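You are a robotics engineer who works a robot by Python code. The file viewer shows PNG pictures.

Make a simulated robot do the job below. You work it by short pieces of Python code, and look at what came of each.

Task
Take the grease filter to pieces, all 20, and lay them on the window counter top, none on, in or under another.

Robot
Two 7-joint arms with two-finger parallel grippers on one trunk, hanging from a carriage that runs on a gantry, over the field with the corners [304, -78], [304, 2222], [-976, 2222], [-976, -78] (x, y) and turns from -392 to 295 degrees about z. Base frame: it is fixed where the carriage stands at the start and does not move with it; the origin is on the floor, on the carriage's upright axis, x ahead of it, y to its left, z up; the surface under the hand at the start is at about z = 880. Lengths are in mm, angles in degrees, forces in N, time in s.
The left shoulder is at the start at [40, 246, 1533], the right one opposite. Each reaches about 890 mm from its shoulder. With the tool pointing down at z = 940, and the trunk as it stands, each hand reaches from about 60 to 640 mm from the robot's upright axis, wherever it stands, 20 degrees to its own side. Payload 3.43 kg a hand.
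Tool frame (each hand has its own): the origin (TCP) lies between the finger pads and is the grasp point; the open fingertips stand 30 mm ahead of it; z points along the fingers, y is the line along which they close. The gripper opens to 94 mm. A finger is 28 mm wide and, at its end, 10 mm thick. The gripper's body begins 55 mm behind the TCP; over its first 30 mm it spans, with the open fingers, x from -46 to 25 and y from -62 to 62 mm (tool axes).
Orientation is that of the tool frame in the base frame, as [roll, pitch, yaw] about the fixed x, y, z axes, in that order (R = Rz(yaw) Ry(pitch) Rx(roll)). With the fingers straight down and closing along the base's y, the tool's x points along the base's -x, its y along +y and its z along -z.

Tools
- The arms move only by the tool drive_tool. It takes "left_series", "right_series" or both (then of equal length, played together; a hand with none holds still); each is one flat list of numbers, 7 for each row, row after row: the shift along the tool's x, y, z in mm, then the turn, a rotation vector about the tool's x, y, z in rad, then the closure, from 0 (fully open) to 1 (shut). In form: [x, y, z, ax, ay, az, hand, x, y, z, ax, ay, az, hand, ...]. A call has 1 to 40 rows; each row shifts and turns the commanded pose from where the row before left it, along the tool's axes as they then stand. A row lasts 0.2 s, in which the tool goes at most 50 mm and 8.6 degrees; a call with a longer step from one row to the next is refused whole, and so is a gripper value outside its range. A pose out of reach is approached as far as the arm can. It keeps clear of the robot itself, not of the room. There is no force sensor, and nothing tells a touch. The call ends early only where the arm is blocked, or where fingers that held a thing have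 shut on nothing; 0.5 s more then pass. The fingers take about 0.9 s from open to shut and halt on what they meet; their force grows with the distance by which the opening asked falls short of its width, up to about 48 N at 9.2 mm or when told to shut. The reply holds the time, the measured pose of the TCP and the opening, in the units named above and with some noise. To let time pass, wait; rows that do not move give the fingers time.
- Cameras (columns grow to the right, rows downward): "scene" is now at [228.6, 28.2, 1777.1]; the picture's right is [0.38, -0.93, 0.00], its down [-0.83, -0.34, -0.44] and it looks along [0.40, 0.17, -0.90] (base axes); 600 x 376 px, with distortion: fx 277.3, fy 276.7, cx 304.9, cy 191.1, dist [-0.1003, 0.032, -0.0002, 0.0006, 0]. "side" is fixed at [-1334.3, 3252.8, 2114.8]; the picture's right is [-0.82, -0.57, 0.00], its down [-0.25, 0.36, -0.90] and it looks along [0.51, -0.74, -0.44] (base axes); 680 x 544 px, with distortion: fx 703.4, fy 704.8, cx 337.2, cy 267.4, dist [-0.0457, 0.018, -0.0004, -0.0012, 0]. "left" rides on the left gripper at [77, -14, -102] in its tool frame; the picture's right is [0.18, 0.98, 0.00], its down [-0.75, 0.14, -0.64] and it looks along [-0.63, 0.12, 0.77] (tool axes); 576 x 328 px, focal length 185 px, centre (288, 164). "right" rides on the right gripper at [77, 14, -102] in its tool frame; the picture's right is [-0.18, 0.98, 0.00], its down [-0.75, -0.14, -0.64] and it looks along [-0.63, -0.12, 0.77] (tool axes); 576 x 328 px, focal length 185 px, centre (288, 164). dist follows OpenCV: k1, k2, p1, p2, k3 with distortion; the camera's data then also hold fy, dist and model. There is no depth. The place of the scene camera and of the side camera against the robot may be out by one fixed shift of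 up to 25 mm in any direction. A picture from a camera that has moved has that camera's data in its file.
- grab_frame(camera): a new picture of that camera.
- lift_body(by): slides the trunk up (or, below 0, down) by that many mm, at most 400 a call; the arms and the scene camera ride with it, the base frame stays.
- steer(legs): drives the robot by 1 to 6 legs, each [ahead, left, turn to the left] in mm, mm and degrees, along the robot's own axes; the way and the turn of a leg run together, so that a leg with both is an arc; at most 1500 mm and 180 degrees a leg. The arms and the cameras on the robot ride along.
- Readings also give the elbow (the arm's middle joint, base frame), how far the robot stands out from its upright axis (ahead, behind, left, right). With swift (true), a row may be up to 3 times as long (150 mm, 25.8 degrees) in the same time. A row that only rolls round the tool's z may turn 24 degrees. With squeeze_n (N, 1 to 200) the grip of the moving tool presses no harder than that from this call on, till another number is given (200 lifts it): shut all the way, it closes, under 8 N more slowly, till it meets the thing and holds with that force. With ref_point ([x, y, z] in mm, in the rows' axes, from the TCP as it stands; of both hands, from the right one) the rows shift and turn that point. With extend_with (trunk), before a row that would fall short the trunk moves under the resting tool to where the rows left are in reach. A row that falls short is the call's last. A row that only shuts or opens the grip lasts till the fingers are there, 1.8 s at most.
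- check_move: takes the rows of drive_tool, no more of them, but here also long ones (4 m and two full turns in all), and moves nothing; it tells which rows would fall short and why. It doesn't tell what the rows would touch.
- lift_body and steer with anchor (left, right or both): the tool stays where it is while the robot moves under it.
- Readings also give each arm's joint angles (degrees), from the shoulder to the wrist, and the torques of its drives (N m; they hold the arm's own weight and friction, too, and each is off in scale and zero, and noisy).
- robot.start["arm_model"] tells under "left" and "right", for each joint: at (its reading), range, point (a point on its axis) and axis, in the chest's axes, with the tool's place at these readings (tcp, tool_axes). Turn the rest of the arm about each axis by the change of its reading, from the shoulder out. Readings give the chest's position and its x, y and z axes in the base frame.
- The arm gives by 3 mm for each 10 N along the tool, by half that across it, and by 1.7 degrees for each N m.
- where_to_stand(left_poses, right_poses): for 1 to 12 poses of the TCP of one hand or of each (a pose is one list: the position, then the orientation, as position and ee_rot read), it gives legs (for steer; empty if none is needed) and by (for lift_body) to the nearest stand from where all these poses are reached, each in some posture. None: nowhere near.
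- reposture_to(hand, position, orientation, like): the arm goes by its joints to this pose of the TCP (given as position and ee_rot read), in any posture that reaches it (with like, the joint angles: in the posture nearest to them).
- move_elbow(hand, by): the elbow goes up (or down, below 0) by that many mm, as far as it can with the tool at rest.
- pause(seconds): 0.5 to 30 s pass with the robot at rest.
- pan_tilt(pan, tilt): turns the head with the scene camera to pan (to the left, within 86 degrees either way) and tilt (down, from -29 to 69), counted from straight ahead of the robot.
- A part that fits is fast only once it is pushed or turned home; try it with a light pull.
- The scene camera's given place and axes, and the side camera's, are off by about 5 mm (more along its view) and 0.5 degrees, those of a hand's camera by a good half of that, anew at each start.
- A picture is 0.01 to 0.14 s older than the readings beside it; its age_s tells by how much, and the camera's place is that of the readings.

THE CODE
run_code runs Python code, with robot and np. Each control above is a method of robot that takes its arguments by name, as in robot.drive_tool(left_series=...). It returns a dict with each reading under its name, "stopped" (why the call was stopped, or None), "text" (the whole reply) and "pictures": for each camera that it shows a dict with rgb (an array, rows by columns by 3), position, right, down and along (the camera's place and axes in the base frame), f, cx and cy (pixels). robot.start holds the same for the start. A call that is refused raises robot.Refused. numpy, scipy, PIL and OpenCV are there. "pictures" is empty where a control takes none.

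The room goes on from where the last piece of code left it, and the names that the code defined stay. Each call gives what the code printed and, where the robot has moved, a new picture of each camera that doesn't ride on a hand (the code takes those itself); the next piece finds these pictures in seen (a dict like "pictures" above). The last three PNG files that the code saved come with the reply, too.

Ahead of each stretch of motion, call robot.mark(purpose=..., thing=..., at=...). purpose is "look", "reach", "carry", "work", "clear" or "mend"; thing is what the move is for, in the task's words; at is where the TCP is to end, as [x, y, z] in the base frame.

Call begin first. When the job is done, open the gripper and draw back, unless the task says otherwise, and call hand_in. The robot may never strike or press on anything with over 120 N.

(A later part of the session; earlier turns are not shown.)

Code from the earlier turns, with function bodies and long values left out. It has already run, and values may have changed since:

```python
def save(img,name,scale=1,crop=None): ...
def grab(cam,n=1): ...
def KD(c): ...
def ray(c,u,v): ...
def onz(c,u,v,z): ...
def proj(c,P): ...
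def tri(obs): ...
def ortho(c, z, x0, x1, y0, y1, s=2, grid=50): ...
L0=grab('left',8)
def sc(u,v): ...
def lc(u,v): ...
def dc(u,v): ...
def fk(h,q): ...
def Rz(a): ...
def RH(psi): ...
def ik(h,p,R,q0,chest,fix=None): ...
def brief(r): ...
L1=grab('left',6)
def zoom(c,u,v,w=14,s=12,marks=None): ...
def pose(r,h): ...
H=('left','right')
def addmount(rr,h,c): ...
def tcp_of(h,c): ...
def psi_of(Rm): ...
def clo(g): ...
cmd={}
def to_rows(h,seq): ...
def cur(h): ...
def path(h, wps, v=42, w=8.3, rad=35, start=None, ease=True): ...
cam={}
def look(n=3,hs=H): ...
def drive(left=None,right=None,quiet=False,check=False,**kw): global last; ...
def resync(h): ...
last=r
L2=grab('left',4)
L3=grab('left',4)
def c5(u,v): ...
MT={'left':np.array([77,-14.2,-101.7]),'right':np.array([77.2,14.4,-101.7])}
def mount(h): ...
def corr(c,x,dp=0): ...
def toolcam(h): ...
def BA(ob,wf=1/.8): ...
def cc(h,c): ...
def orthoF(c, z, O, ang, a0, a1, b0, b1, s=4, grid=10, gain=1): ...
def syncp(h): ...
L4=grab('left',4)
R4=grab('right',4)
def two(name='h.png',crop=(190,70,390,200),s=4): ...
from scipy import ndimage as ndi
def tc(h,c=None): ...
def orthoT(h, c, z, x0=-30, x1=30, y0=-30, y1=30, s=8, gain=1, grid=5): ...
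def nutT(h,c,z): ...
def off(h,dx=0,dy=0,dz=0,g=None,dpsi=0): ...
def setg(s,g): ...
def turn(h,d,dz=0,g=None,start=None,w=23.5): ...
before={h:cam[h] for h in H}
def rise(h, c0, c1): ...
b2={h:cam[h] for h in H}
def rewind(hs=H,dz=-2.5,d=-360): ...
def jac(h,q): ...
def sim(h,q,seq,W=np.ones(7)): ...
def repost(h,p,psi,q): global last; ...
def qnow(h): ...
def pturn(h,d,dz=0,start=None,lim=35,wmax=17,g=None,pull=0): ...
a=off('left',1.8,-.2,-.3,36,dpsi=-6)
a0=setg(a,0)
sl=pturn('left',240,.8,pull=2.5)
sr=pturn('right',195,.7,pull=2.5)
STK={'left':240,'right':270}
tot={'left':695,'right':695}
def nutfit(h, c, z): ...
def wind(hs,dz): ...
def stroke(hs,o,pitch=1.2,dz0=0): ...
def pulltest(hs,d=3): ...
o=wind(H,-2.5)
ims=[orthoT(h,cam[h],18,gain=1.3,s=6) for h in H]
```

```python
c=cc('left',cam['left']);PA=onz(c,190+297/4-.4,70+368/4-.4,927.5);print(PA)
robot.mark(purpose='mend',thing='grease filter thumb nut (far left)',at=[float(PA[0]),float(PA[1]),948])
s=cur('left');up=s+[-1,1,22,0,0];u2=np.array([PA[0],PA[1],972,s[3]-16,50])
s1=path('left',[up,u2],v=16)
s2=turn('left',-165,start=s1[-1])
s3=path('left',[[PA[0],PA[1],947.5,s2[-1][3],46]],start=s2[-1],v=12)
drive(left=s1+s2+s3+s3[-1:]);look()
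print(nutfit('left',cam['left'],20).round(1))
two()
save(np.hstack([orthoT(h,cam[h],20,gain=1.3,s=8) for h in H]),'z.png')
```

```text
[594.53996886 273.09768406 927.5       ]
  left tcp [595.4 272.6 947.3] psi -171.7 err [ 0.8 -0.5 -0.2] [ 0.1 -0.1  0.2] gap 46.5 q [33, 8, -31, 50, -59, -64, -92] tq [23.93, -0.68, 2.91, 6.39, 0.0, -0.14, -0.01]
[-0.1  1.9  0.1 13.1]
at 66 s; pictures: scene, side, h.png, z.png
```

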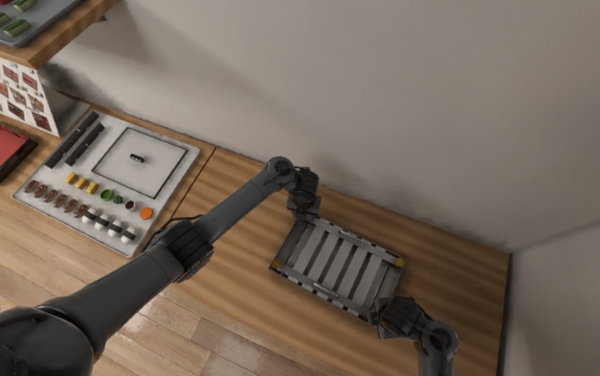

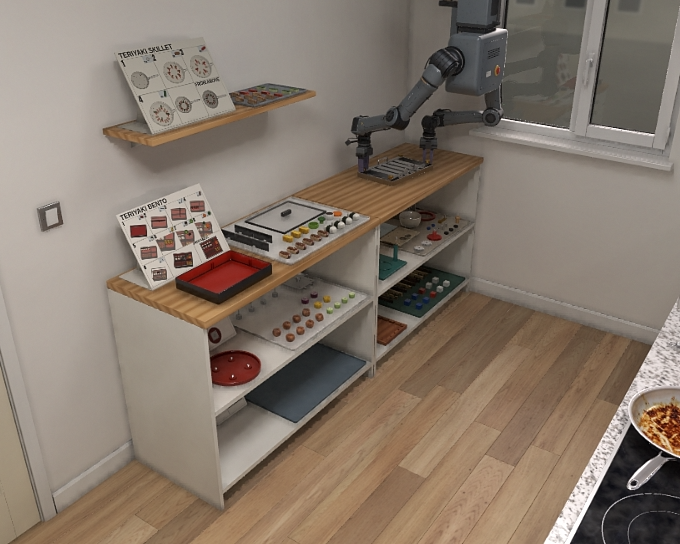

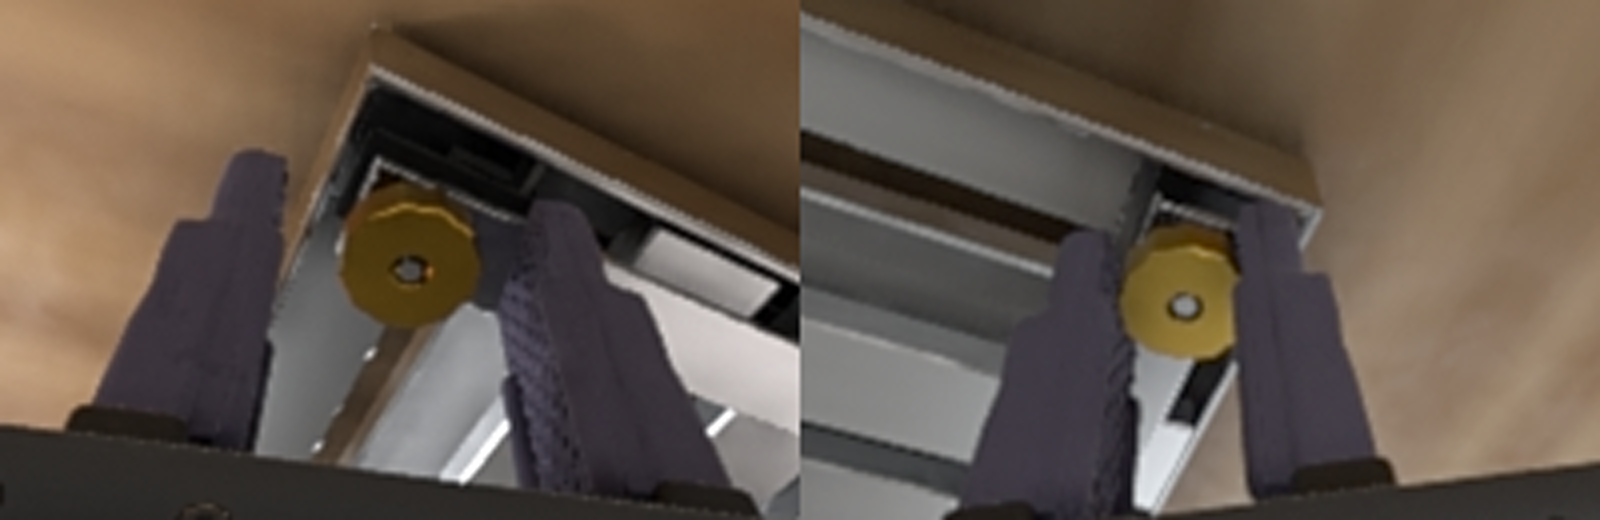

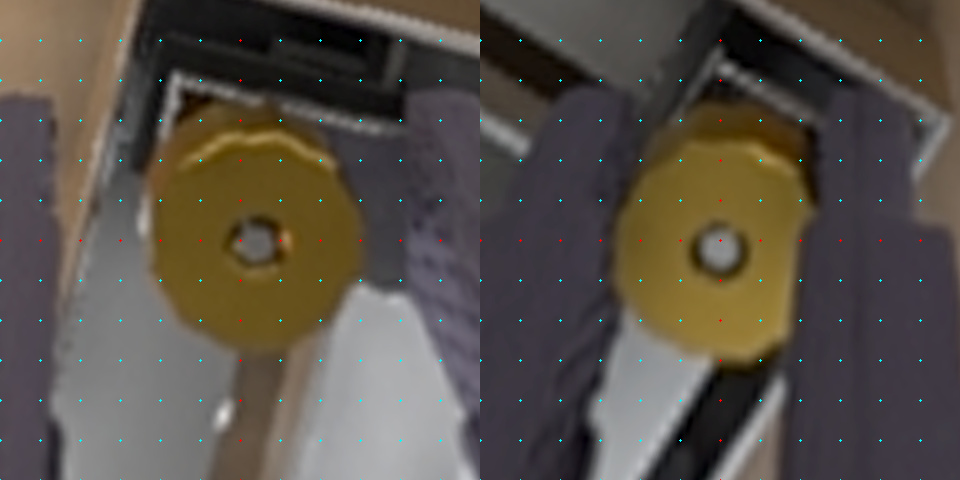

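```python
tot={'left':865,'right':965}
a=off('left',0,1.6,0,36);a0=setg(a,0)
robot.mark(purpose='work',thing='grease filter thumb nuts (diagonal pair)',at=a[:3].tolist())
drive(left=[a,a0]);look()
pulltest(H,3.5)
save(np.hstack([orthoT(h,cam[h],19,gain=1.3,s=8) for h in H]),'z.png');two()
```

```text
left tcp [595.8 271.  946.7] psi -171.7 err [ 1.  -0.5 -0.8] [ 0.1 -0.1  0.3] gap 25.1 q [33, 8, -31, 50, -59, -64, -92] tq [24.55, -0.15, 3.22, 5.47, -0.06, -0.3, -0.11]
  left tcp [592.7 271.4 947.3] psi -171.7 err [-2.1 -0.2 -3.7] [ 0.1 -0.2  0.2] gap 25.1 q [32, 8, -30, 51, -60, -64, -92] tq [29.2, -0.04, 3.78, 7.47, -0.02, -0.74, 0.0]
  right tcp [382.5 -38.9 947.6] psi 116.0 err [-1.1 -0.4 -4.1] [-0.1  0.1 -0. ] gap 25.3 q [-10, 9, -10, 98, -63, -82, -42] tq [8.26, 0.94, 2.03, 9.91, -0.01, -0.77, -0.07]
pull {'left': (array([ 0.02, -0.29]), 11, np.float64(0.18)), 'right': (array([-0.14, -0.35]), 49, np.float64(0.25))} {'left': 865, 'right': 965}
at 68 s; pictures: scene, side, z.png, h.png
```

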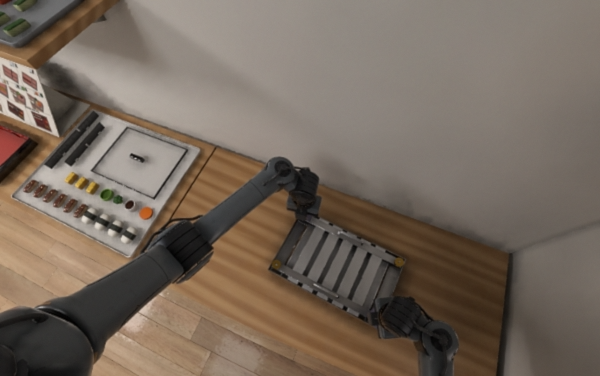

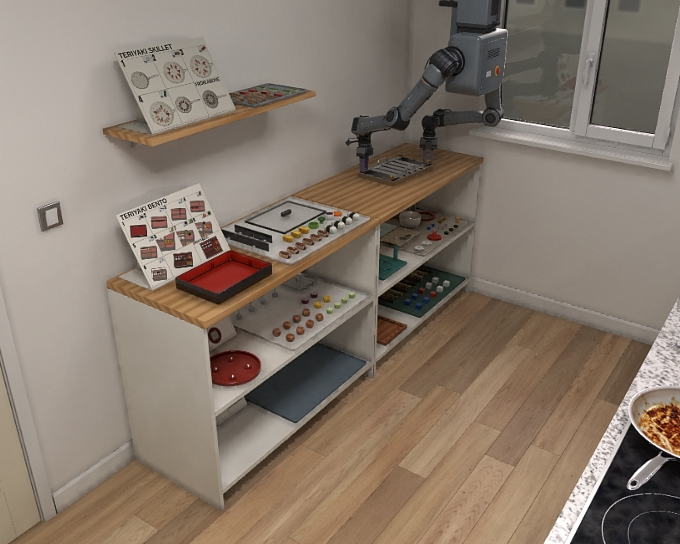

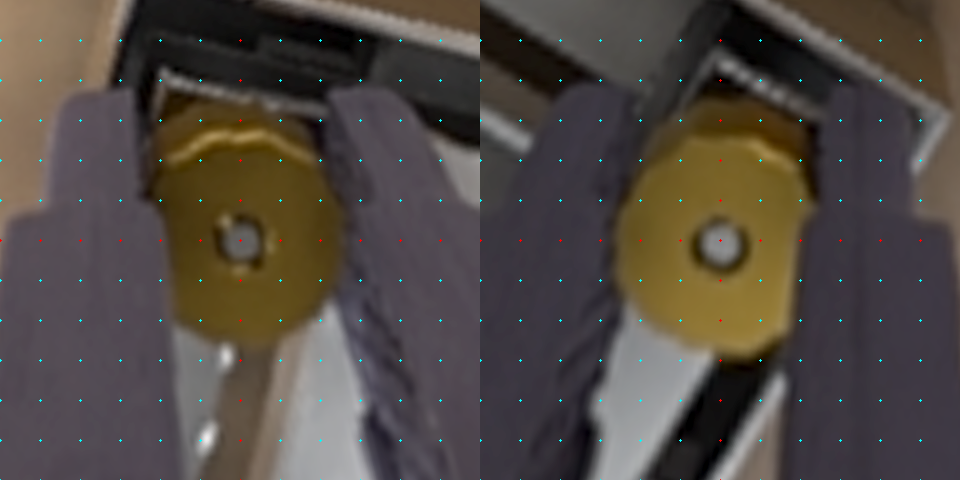

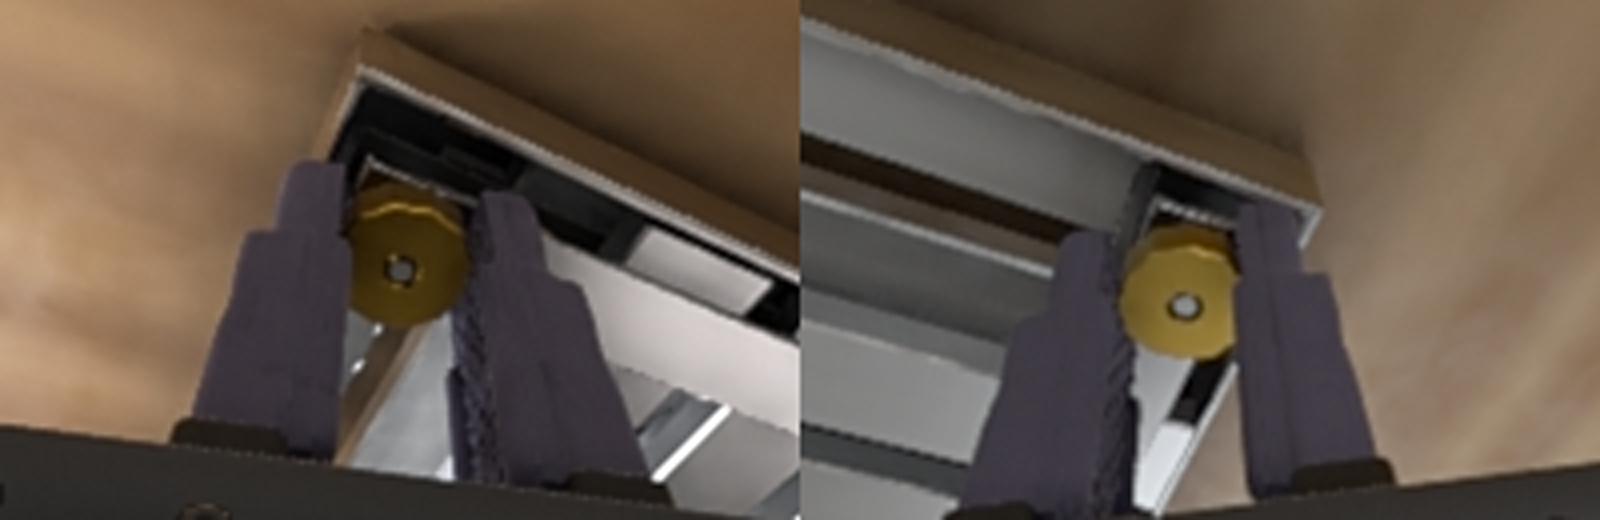

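```python
L6=grab('left',6);R6=grab('right',6)
save(np.vstack([np.hstack([orthoT('left',c,19,x0=-15,x1=45,y0=-25,y1=30,gain=1.4,s=9,grid=5) for c in (before['left'],b2['left'],L6)]),
 np.hstack([orthoT('right',c,19,x0=-15,x1=45,y0=-25,y1=30,gain=1.4,s=9,grid=5) for c in (R4,b2['right'],R6)])]),'z.png')
```

```text
at 68 s; pictures: z.png
```

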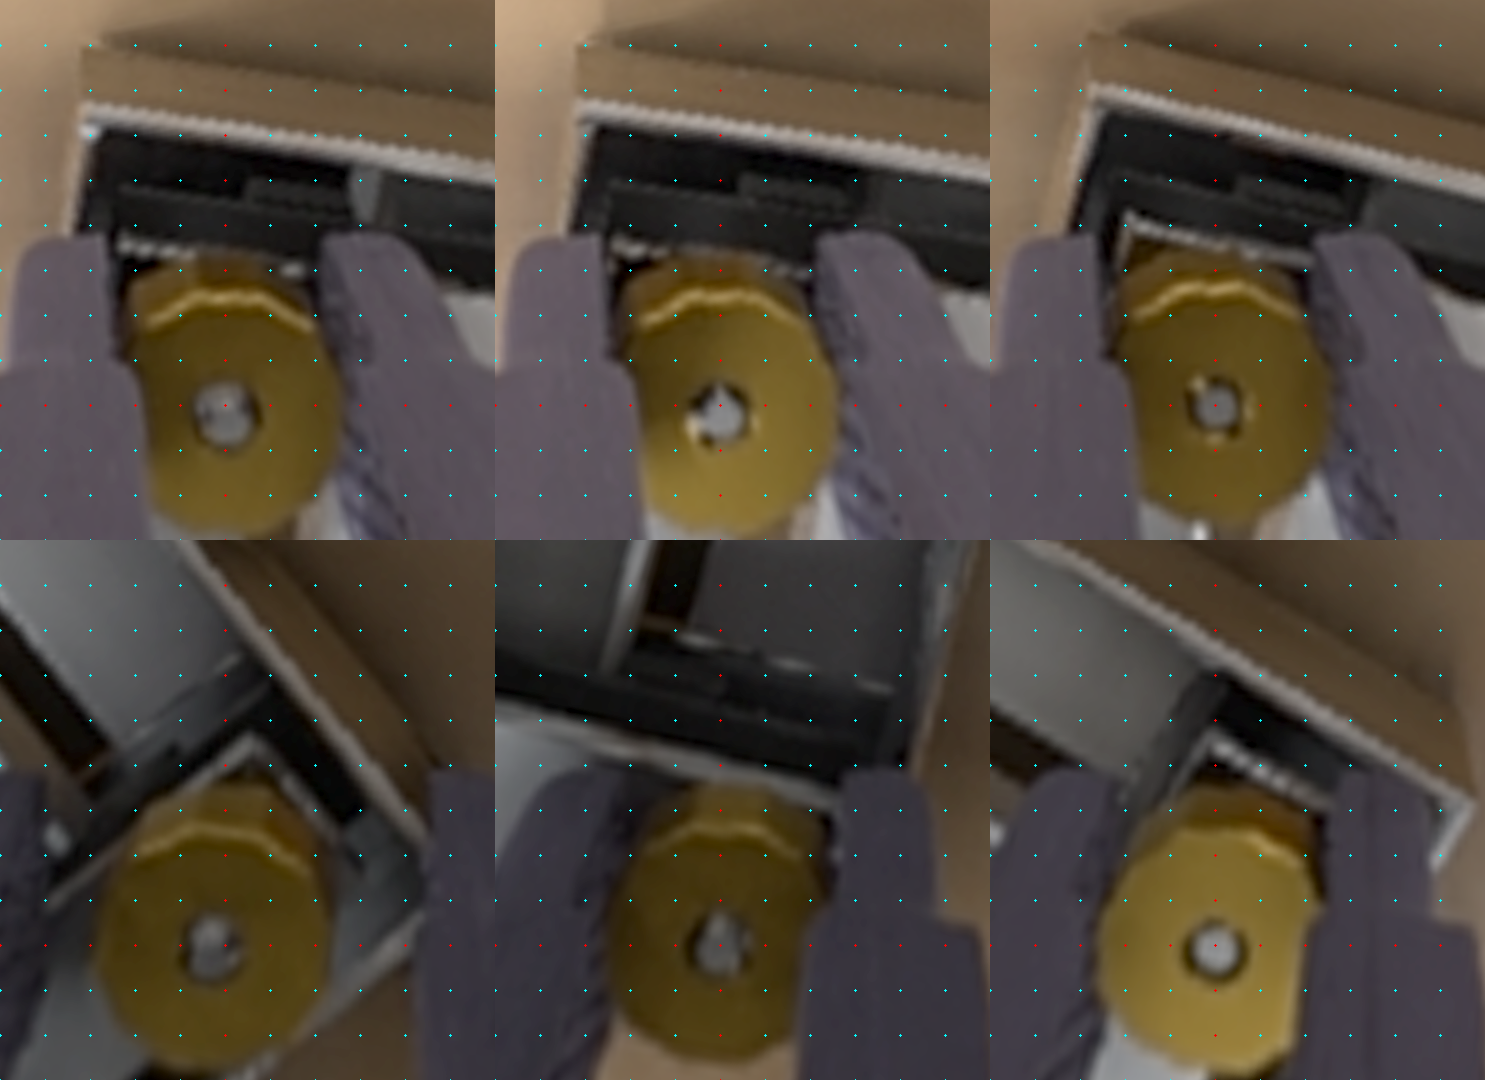

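```python
STK={'left':300,'right':300};PULL={'left':3.5,'right':3.5};OFS={}
def seq_wind(h):
    s=[off(h,g=58)]+pturn(h,-STK[h],-PULL[h],lim=100,wmax=23.5,g=58);PULL[h]=0
    s[-1]=setg(s[-1],44);return s+s[-1:]
def seq_stroke(h,o=None,pitch=1.0,pull=2.5,d=None):
    d=STK[h] if d is None else d;pre=[];a0=cur(h)
    if o is not None:
        if np.abs(o[:2]).max()>6 or abs(o[3]-13.1)>1: raise RuntimeError('nut off')
        a=off(h,o[0]*.8,o[1]*.8,0,36,dpsi=float(np.clip(-o[2],-8,8)));a0=setg(a,0);pre=[a,a0]
    t=pturn(h,d,pitch*d/360,start=a0,lim=70,wmax=23,pull=pull)
    for i in range(len(t)): t[i][2]-=PULL[h]*min(1,(i+1)/2)
    PULL[h]=pull;tot[h]+=d
    return pre+t+t[-1:]
def alt(ht,hw):
    s={}
    if ht: s[ht]=seq_stroke(ht,OFS.pop(ht,None))
    if hw: s[hw]=seq_wind(hw)
    drive(**s);look()
    if hw: OFS[hw]=nutfit(hw,cam[hw],19);print('   offset',hw,OFS[hw].round(1),tot)
    return np.hstack([orthoT(h,cam[h],19,x0=-20,x1=40,gain=1.3,s=6) for h in H])
i1=alt('left','right');i2=alt('right','left')
save(np.hstack([i1,i2]),'z.png')
```

```text
left tcp [593.9 270.8 948.4] psi 128.3 err [-0.8 -0.7 -2.4] [-0.   0.   0.1] gap 25.1 q [20, -12, -8, 58, 39, -78, 102] tq [25.61, -4.8, -2.39, 8.81, -0.23, 0.56, -0.03]
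  right tcp [385.8 -38.9 948.3] psi -184.0 err [ 2.2 -0.4  0.1] [-0.1 -0.1 -0.1] gap 44.0 q [-12, -6, -19, 97, 71, -80, 132] tq [5.06, -3.63, -1.38, 6.52, 0.22, -0.15, -0.18]
   offset right [-0.9 -0.8 -2.1 13.7] {'left': 1165, 'right': 965}
  left tcp [597.4 272.5 947.3] psi -171.7 err [ 2.6  1.  -1. ] [-0.2 -0.2  0.2] gap 44.1 q [43, 12, -54, 46, -65, -45, -74] tq [26.66, -1.07, 4.65, 4.36, -0.09, -0.06, 0.0]
  right tcp [382.6 -39.9 949.5] psi 118.1 err [-0.3 -2.1 -2. ] [-0.2  0.1  0.1] gap 25.3 q [-8, 11, -12, 97, -71, -81, -34] tq [9.88, -1.62, 1.45, 10.24, 0.38, 0.4, -0.07]
   offset left [-3.5  0.3 -7.9 12.9] {'left': 1165, 'right': 1265}
at 80 s; pictures: scene, side, z.png
```

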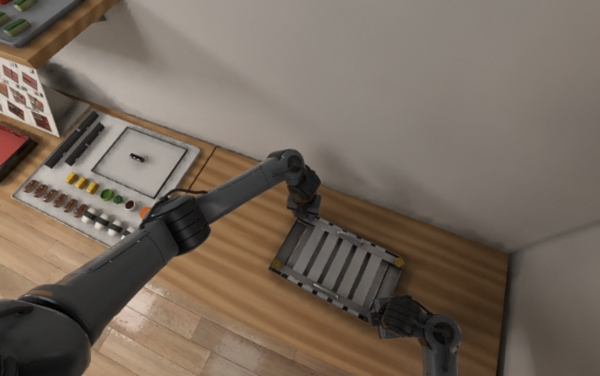

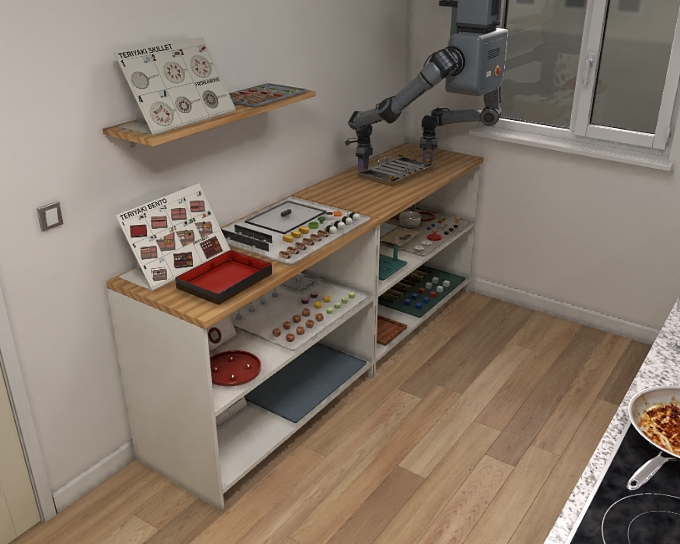

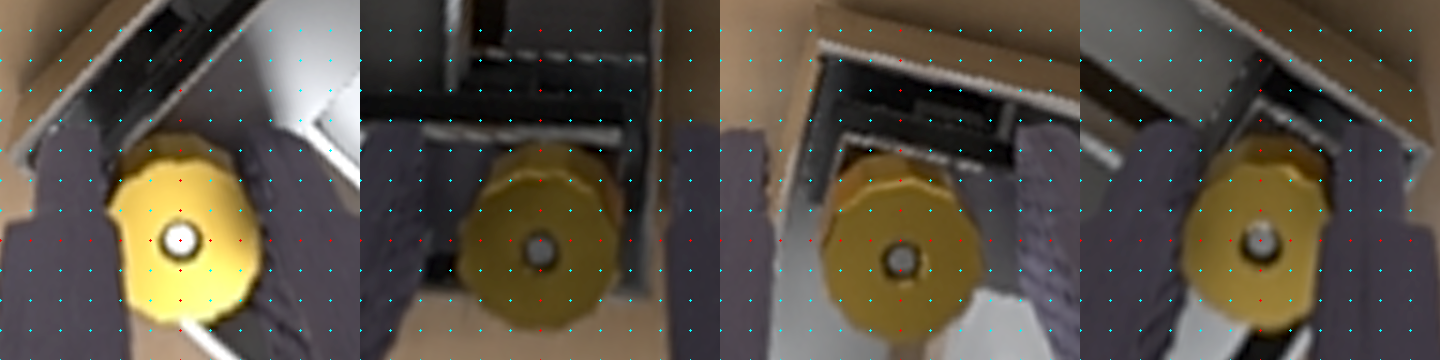

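```python
def errz(h): return tcp_of(h,cam[h])[0][2]-cmd[h]['p'][2]
def loop(first,n):
    ims=[];ht=first
    for i in range(n):
        hw='left' if ht=='right' else 'right'
        if ht in OFS: OFS[ht][2]=0
        ims.append(alt(ht,hw))
        if errz(ht)>-1.1: print('maybe free',ht);break
        ht=hw
    if len(ims)%2: ims.append(ims[0]*0)
    save(np.vstack([np.hstack(ims[i:i+2]) for i in range(0,len(ims),2)]),'z.png')
loop('left',2)
```

```text
left tcp [593.4 271.6 948.3] psi 128.3 err [ 1.4  0.8 -3.3] [-0.1 -0.2  0.4] gap 25.2 q [20, -12, -8, 59, 40, -77, 101] tq [27.27, -5.3, -2.87, 9.26, -0.03, -0.11, 0.01]
  right tcp [383.7 -38.7 950.4] psi -181.9 err [ 0.8 -0.8  1.4] [ 0.2 -0.2  0.3] gap 43.9 q [-13, -6, -20, 97, 71, -80, 129] tq [4.49, -4.23, -1.07, 6.85, 0.05, -0.05, -0.08]
   offset right [-0.7  0.3  3.9 13.2] {'left': 1465, 'right': 1265}
  left tcp [593.5 272.3 947.8] psi -171.7 err [ 1.5  1.4 -1.4] [-0.2 -0.3  0.1] gap 44.1 q [42, 13, -55, 48, -65, -45, -72] tq [26.61, -0.31, 4.47, 4.83, -0.07, -0.06, -0.02]
  right tcp [383.  -38.7 952.6] psi 118.1 err [ 0.7 -0.6  0.3] [-0.   0.1  0.1] gap 25.3 q [-9, 9, -10, 98, -70, -82, -37] tq [6.01, -0.1, 0.26, 7.41, 0.3, 0.54, -0.03]
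   offset left [-0.8  0.3 -3.2 13.1] {'left': 1465, 'right': 1565}
maybe free right
at 92 s; pictures: scene, side, z.png
```

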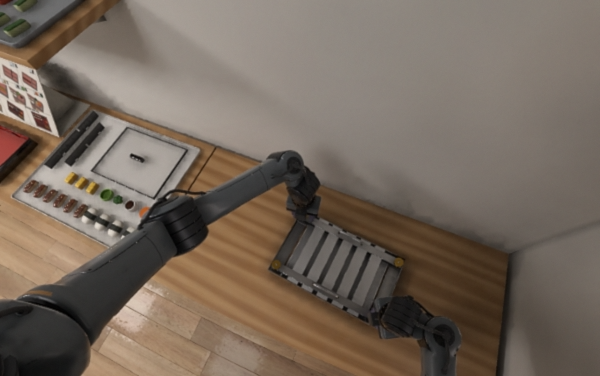

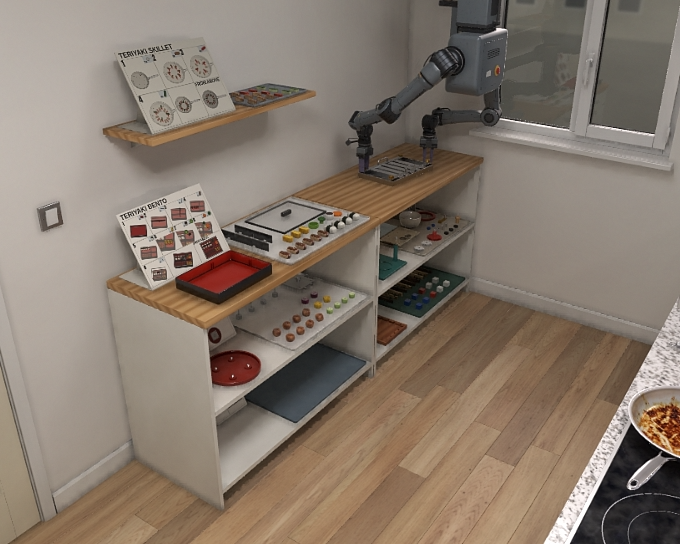

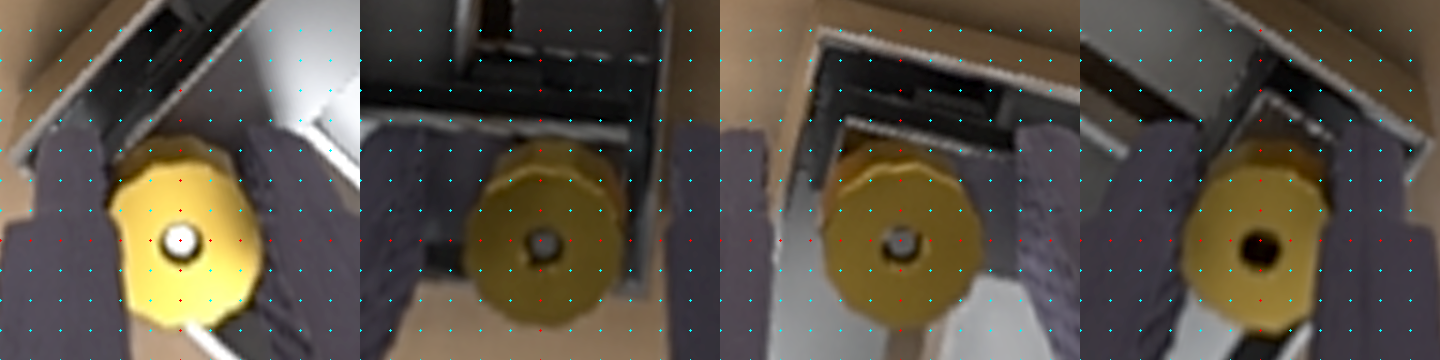

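```python
o=OFS.pop('left');o[2]=0
drive(left=seq_stroke('left',o,d=180));look()
save(np.hstack([orthoT(h,cam[h],19,x0=-20,x1=40,gain=1.3,s=8) for h in H]),'z.png')
```

```text
left tcp [591.5 271.7 949.5] psi 8.3 err [ 0.1  1.2 -2.7] [ 0.1 -0.3  0.5] gap 25.3 q [19, -1, -13, 62, -21, -81, 42] tq [21.67, -4.42, 0.04, 8.61, -0.37, -0.14, 0.03]
at 97 s; pictures: scene, side, z.png
```

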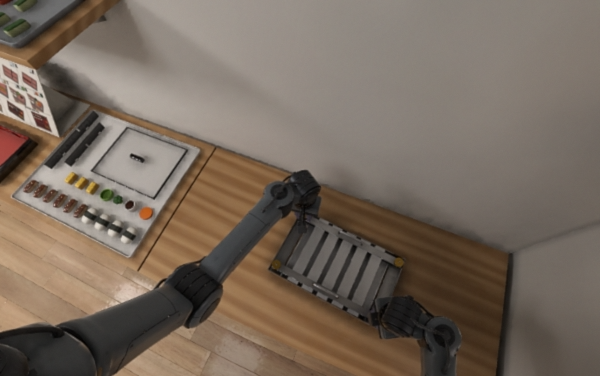

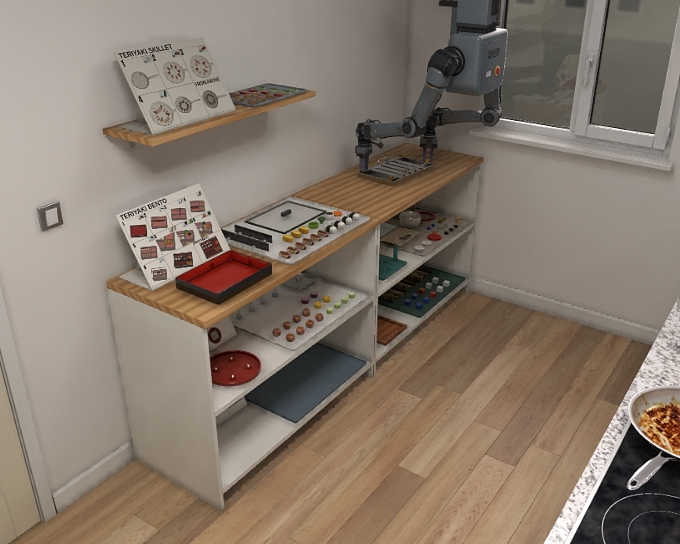

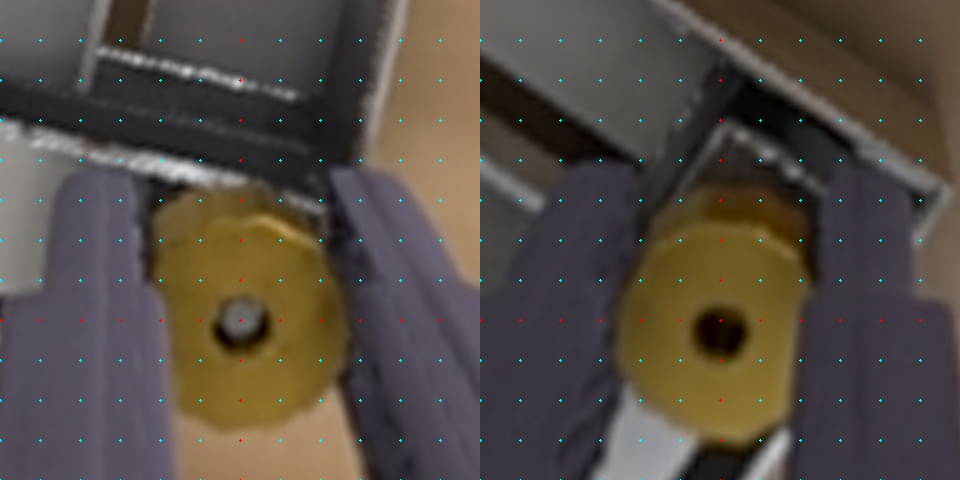

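```python
t=pturn('left',150,.4,lim=70,wmax=23);tot['left']+=150
drive(left=t+t[-1:]);look();print(tot)
save(np.hstack([orthoT(h,cam[h],19,x0=-20,x1=40,gain=1.3,s=8) for h in H]),'z.png')
```

```text
left tcp [593.2 271.3 951.6] psi 158.3 err [ 1.8  0.7 -1. ] [ 0.1 -0.3  0.4] gap 25.3 q [20, -11, -9, 60, 38, -78, 134] tq [19.68, -5.19, -2.52, 7.37, -0.11, -0.33, 0.0]
{'left': 1795, 'right': 1565}
at 100 s; pictures: scene, side, z.png
```

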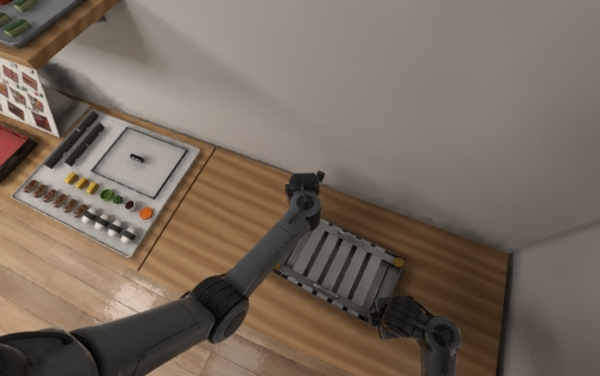

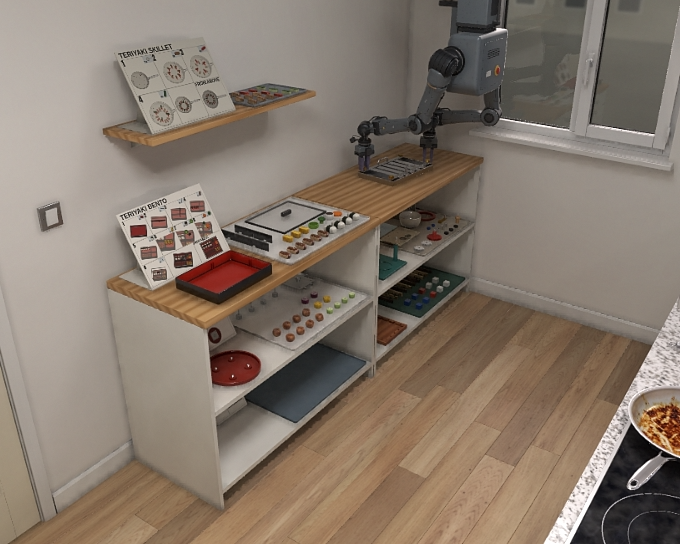

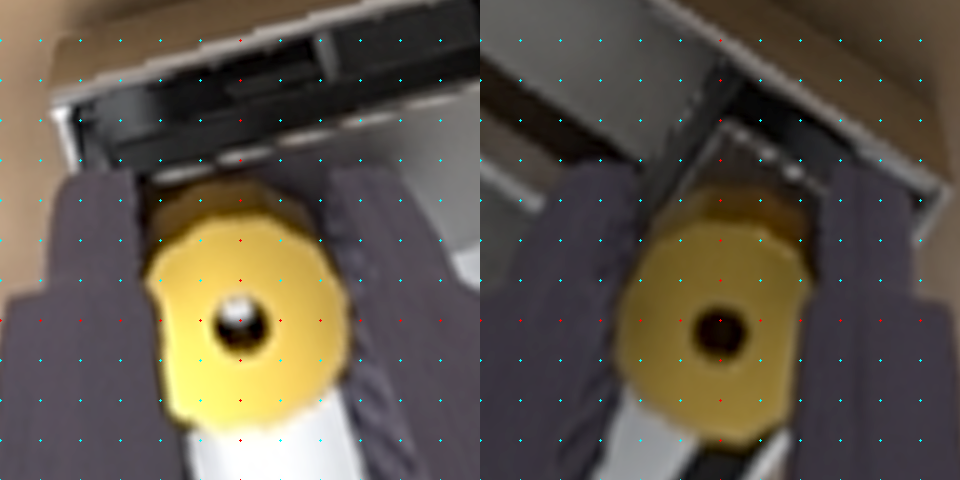

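```python
robot.mark(purpose='carry',thing='grease filter thumb nuts (diagonal pair)',at=[660,250,915])
drive(**{h:path(h,[off(h,dz=5)],v=4) for h in H});look()
assert errz('left')>-2.6 and errz('right')>-2.2
drive(**{h:path(h,[off(h,dz=25)],v=12) for h in H});look();two()
S6=grab('scene',4);L7=grab('left',4);R7=grab('right',4)
save(np.vstack([L7['rgb'],R7['rgb']]),'l.png',2)
```

```text
left tcp [594.  270.3 956.1] psi 158.3 err [ 2.6 -0.2 -1.5] [ 0.1 -0.4  0.3] gap 25.3 q [19, -10, -10, 61, 38, -80, 134] tq [20.73, -4.46, -1.97, 7.21, 0.02, -0.13, 0.0]
  right tcp [382.6 -39.6 956.8] psi 118.1 err [ 0.3 -1.6 -0.5] [-0.1 -0.  -0.1] gap 25.3 q [-11, 7, -7, 100, -67, -84, -43] tq [5.37, -0.38, -0.05, 6.57, 0.07, 0.31, -0.04]
  left tcp [591.8 270.5 981.1] psi 158.3 err [ 0.4 -0.  -1.5] [ 0.1 -0.2  0.2] gap 25.3 q [19, -9, -14, 66, 42, -85, 133] tq [21.8, -4.37, -0.85, 7.06, -0.07, 0.08, -0.02]
  right tcp [383.6 -37.8 982.8] psi 118.1 err [1.2 0.2 0.5] [-0.  -0.1  0. ] gap 25.3 q [-13, -2, 2, 104, -68, -92, -52] tq [5.29, -1.04, -0.91, 7.0, 0.16, 0.02, -0.08]
at 103 s; pictures: scene, side, h.png, l.png
```

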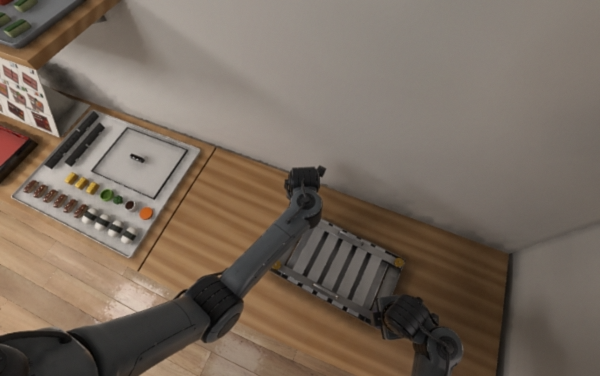

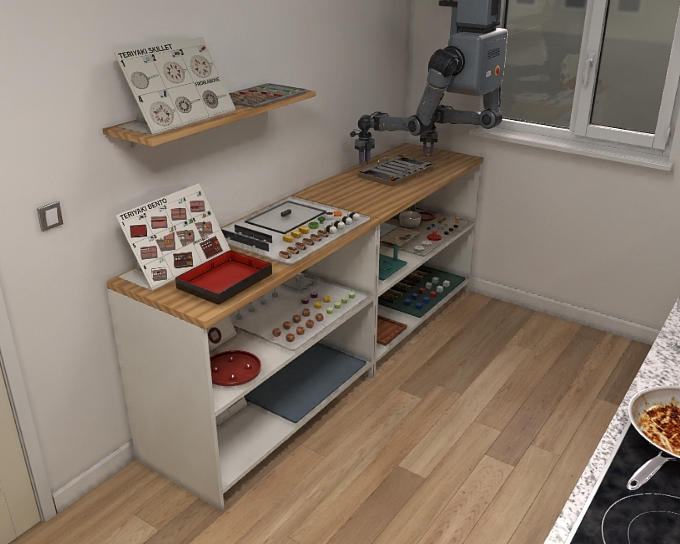

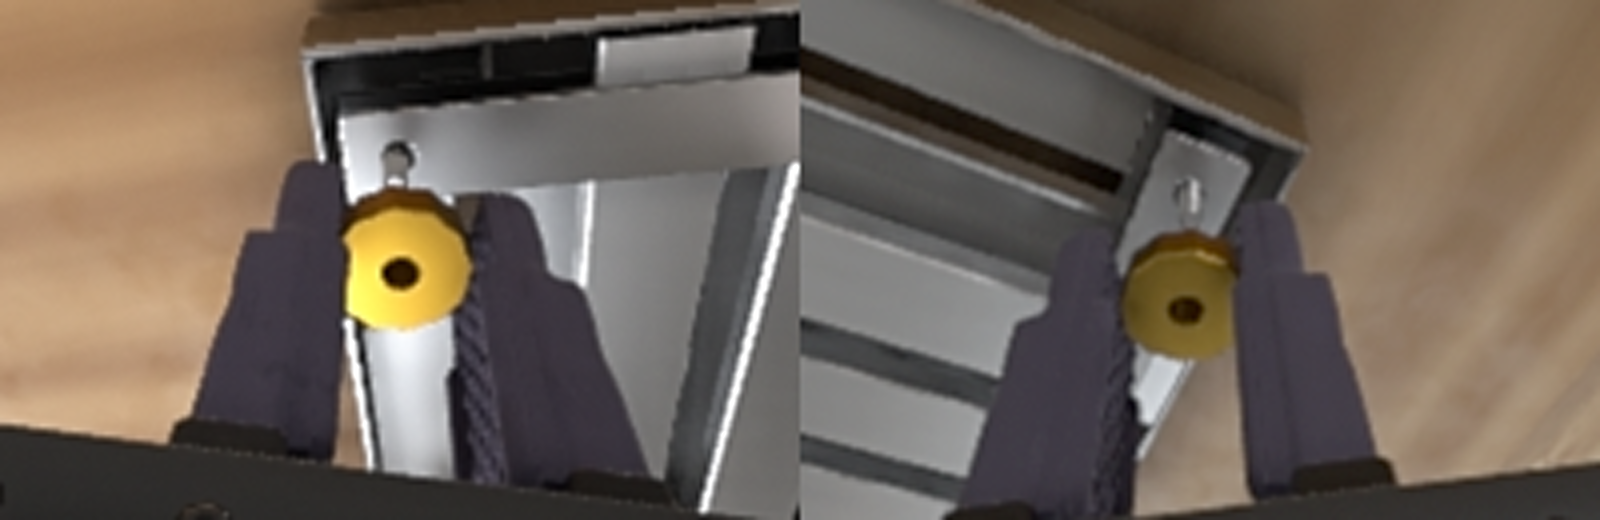

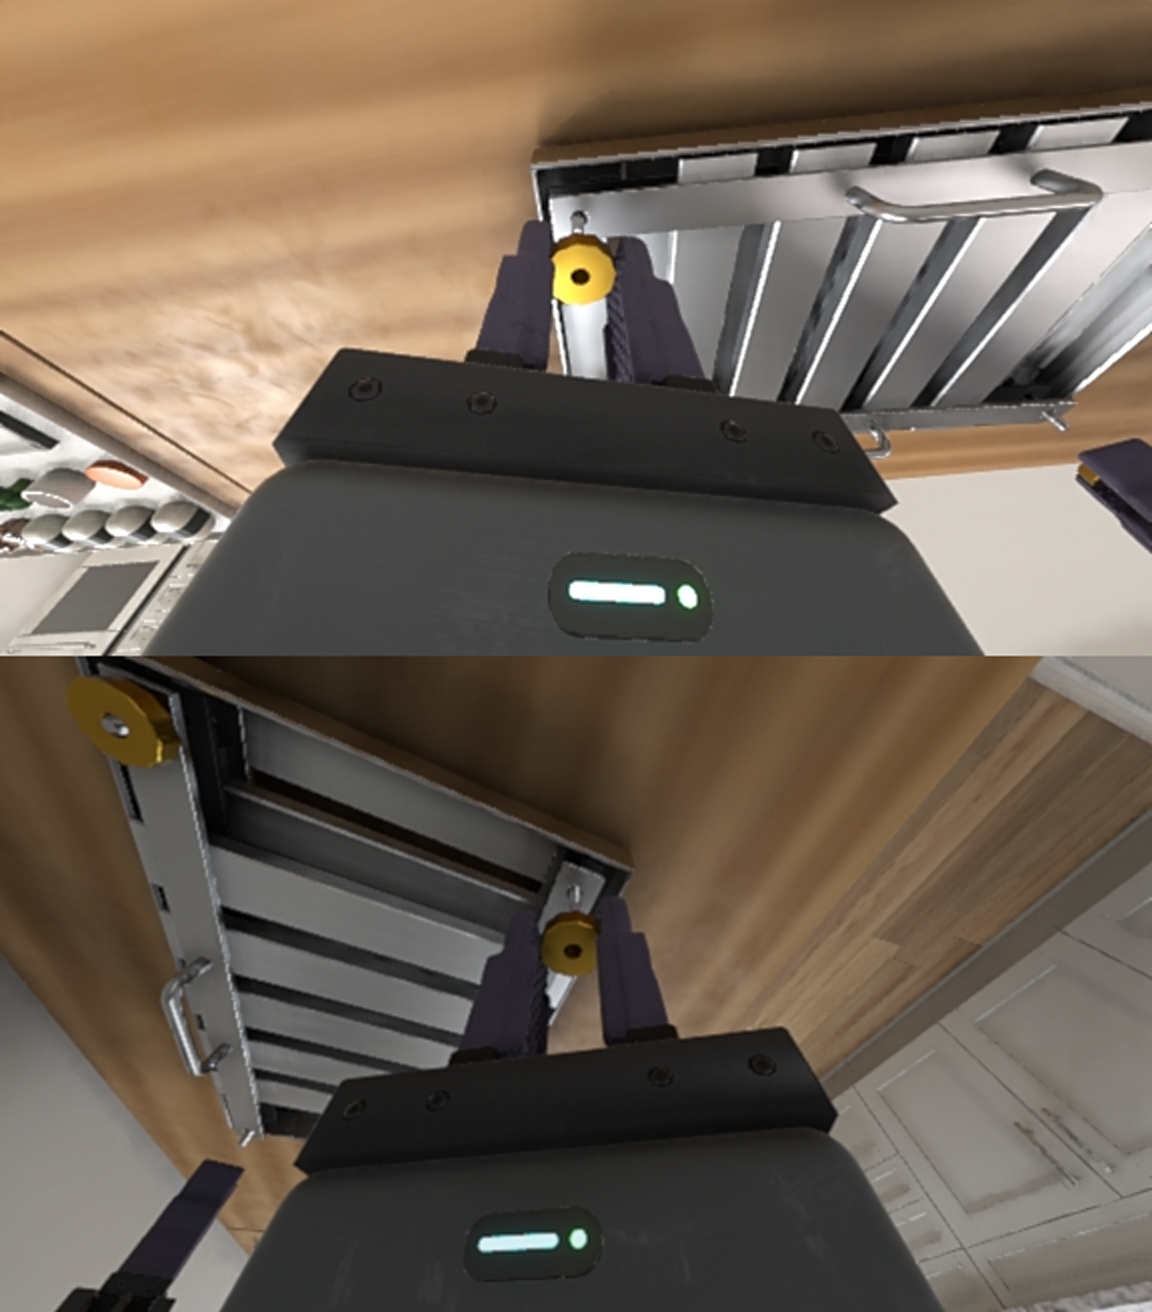

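```python
def extent(h,seq):
    sg=-1 if h=='left' else 1
    B=np.array([[102,sg*36,0],[102,-sg*8,0],[-46,62,0],[-46,-62,0],[25,62,0],[25,-62,0]])
    P=np.concatenate([s[:3]+B@RH(s[3]).T for s in seq]);return P[:,0].max().round(),P[:,1].min().round(),P[:,1].max().round()
sl=path('left',[[660,245,975,15,0],[660,245,921,5,0,22]],rad=30)
sr=path('right',[[650,-20,985,5,0],[650,-20,921,-8,0,22]],rad=35)
print(len(sl),len(sr),extent('left',sl),extent('right',sr),drive(sl,sr,check=True))
print(sim('left',qnow('left'),sl)[-1].round(),sim('right',qnow('right'),sr)[-1].round())
# counter height from the gap line and the frame's foot
for z in (876,880,884,888):
    print(z,[onz(cc('left',c),u/2-.25,v/2-.25,z).round(1)[:2] for c,u,v in ((L0,1000,218),(L1,920,145),(L7,100,397))],[onz(cc('left',c),u,v,z).round(1)[:2] for c,u,v in ((L1,228,21.2),(L2,295,56),(L3,*c5(456,240)),(L4,190+268/4-.4,70+128/4-.4))])
```

```text
21 18 (np.float64(723.0), np.float64(146.0), np.float64(346.0)) (np.float64(704.0), np.float64(-145.0), np.float64(53.0)) every row is in reach
[ 47.  -7. -18.  12. -15. -58.  35.] [ 34.  -6.  -8.  34.   0. -69.  18.]
876 [array([373.4, 707.1]), array([404. , 707.2]), array([495.2, 707.5])] [array([409.7, 300.2]), array([409. , 299.8]), array([408. , 301.6]), array([406.8, 301.9])]
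880 [array([372.6, 702. ]), array([403.7, 703.6]), array([498.5, 698.8])] [array([409.4, 301.2]), array([408.7, 300.4]), array([409.4, 301.5]), array([408.5, 301.9])]
884 [array([371.8, 696.9]), array([403.5, 700. ]), array([501.8, 690.2])] [array([409. , 302.2]), array([408.4, 301. ]), array([410.7, 301.4]), array([410.2, 301.8])]
888 [array([371. , 691.9]), array([403.2, 696.4]), array([505.1, 681.5])] [array([408.7, 303.1]), array([408.1, 301.6]), array([412.1, 301.4]), array([411.9, 301.8])]
at 103 s; pictures: scene, side
```

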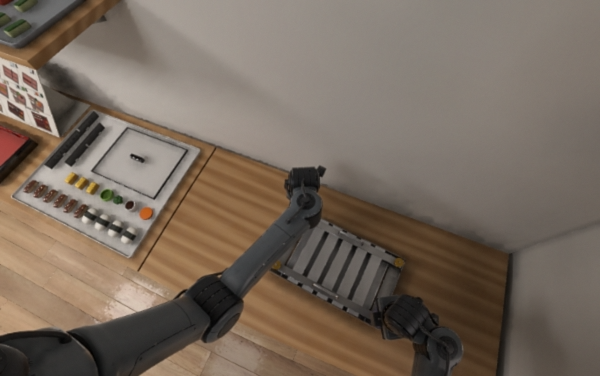

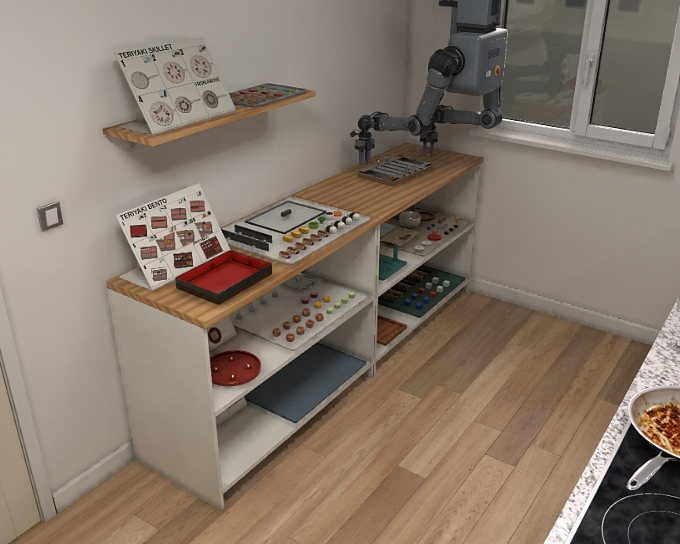

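```python
robot.mark(purpose='carry',thing='grease filter thumb nuts (diagonal pair)',at=[654,282,912])
sl=path('left',[[654,282,975,15,0],[654,282,917,5,0,20]],rad=25)
sr=path('right',[[645,-25,985,5,0],[645,-25,917,-8,0,20]],rad=35)
drive(sl,sr);look();two('h1.png');b={h:cam[h] for h in H}
drive(**{h:path(h,[off(h,dz=-5.5)],v=4) for h in H});look();two()
```

```text
left tcp [655.6 282.  916.8] psi 5.0 err [ 1.6 -0.  -0.2] [-0.4 -0.3  0.4] gap 25.3 q [42, -2, -18, 22, -22, -60, 40] tq [27.12, -1.81, 0.41, 6.41, -0.08, -0.1, 0.03]
  right tcp [645.7 -25.4 919.4] psi -8.0 err [ 0.7 -0.4  2.4] [-0.  -0.2 -0. ] gap 25.3 q [32, -5, -8, 37, 0, -69, 17] tq [18.61, -2.2, 0.23, 6.88, 0.02, -0.12, -0.11]
  left tcp [655.7 283.  911. ] psi 5.0 err [ 1.7  1.  -0.5] [-0.3 -0.1  0.3] gap 25.3 q [43, -3, -18, 18, -20, -58, 37] tq [27.85, -1.94, 0.3, 6.51, -0.09, -0.16, 0.01]
  right tcp [644.9 -25.3 912. ] psi -8.0 err [-0.1 -0.3  0.5] [-0.1 -0.1  0. ] gap 25.3 q [33, -5, -8, 34, 0, -68, 17] tq [18.71, -3.04, 0.57, 6.07, 0.06, -0.13, -0.06]
at 108 s; pictures: scene, side, h1.png, h.png
```

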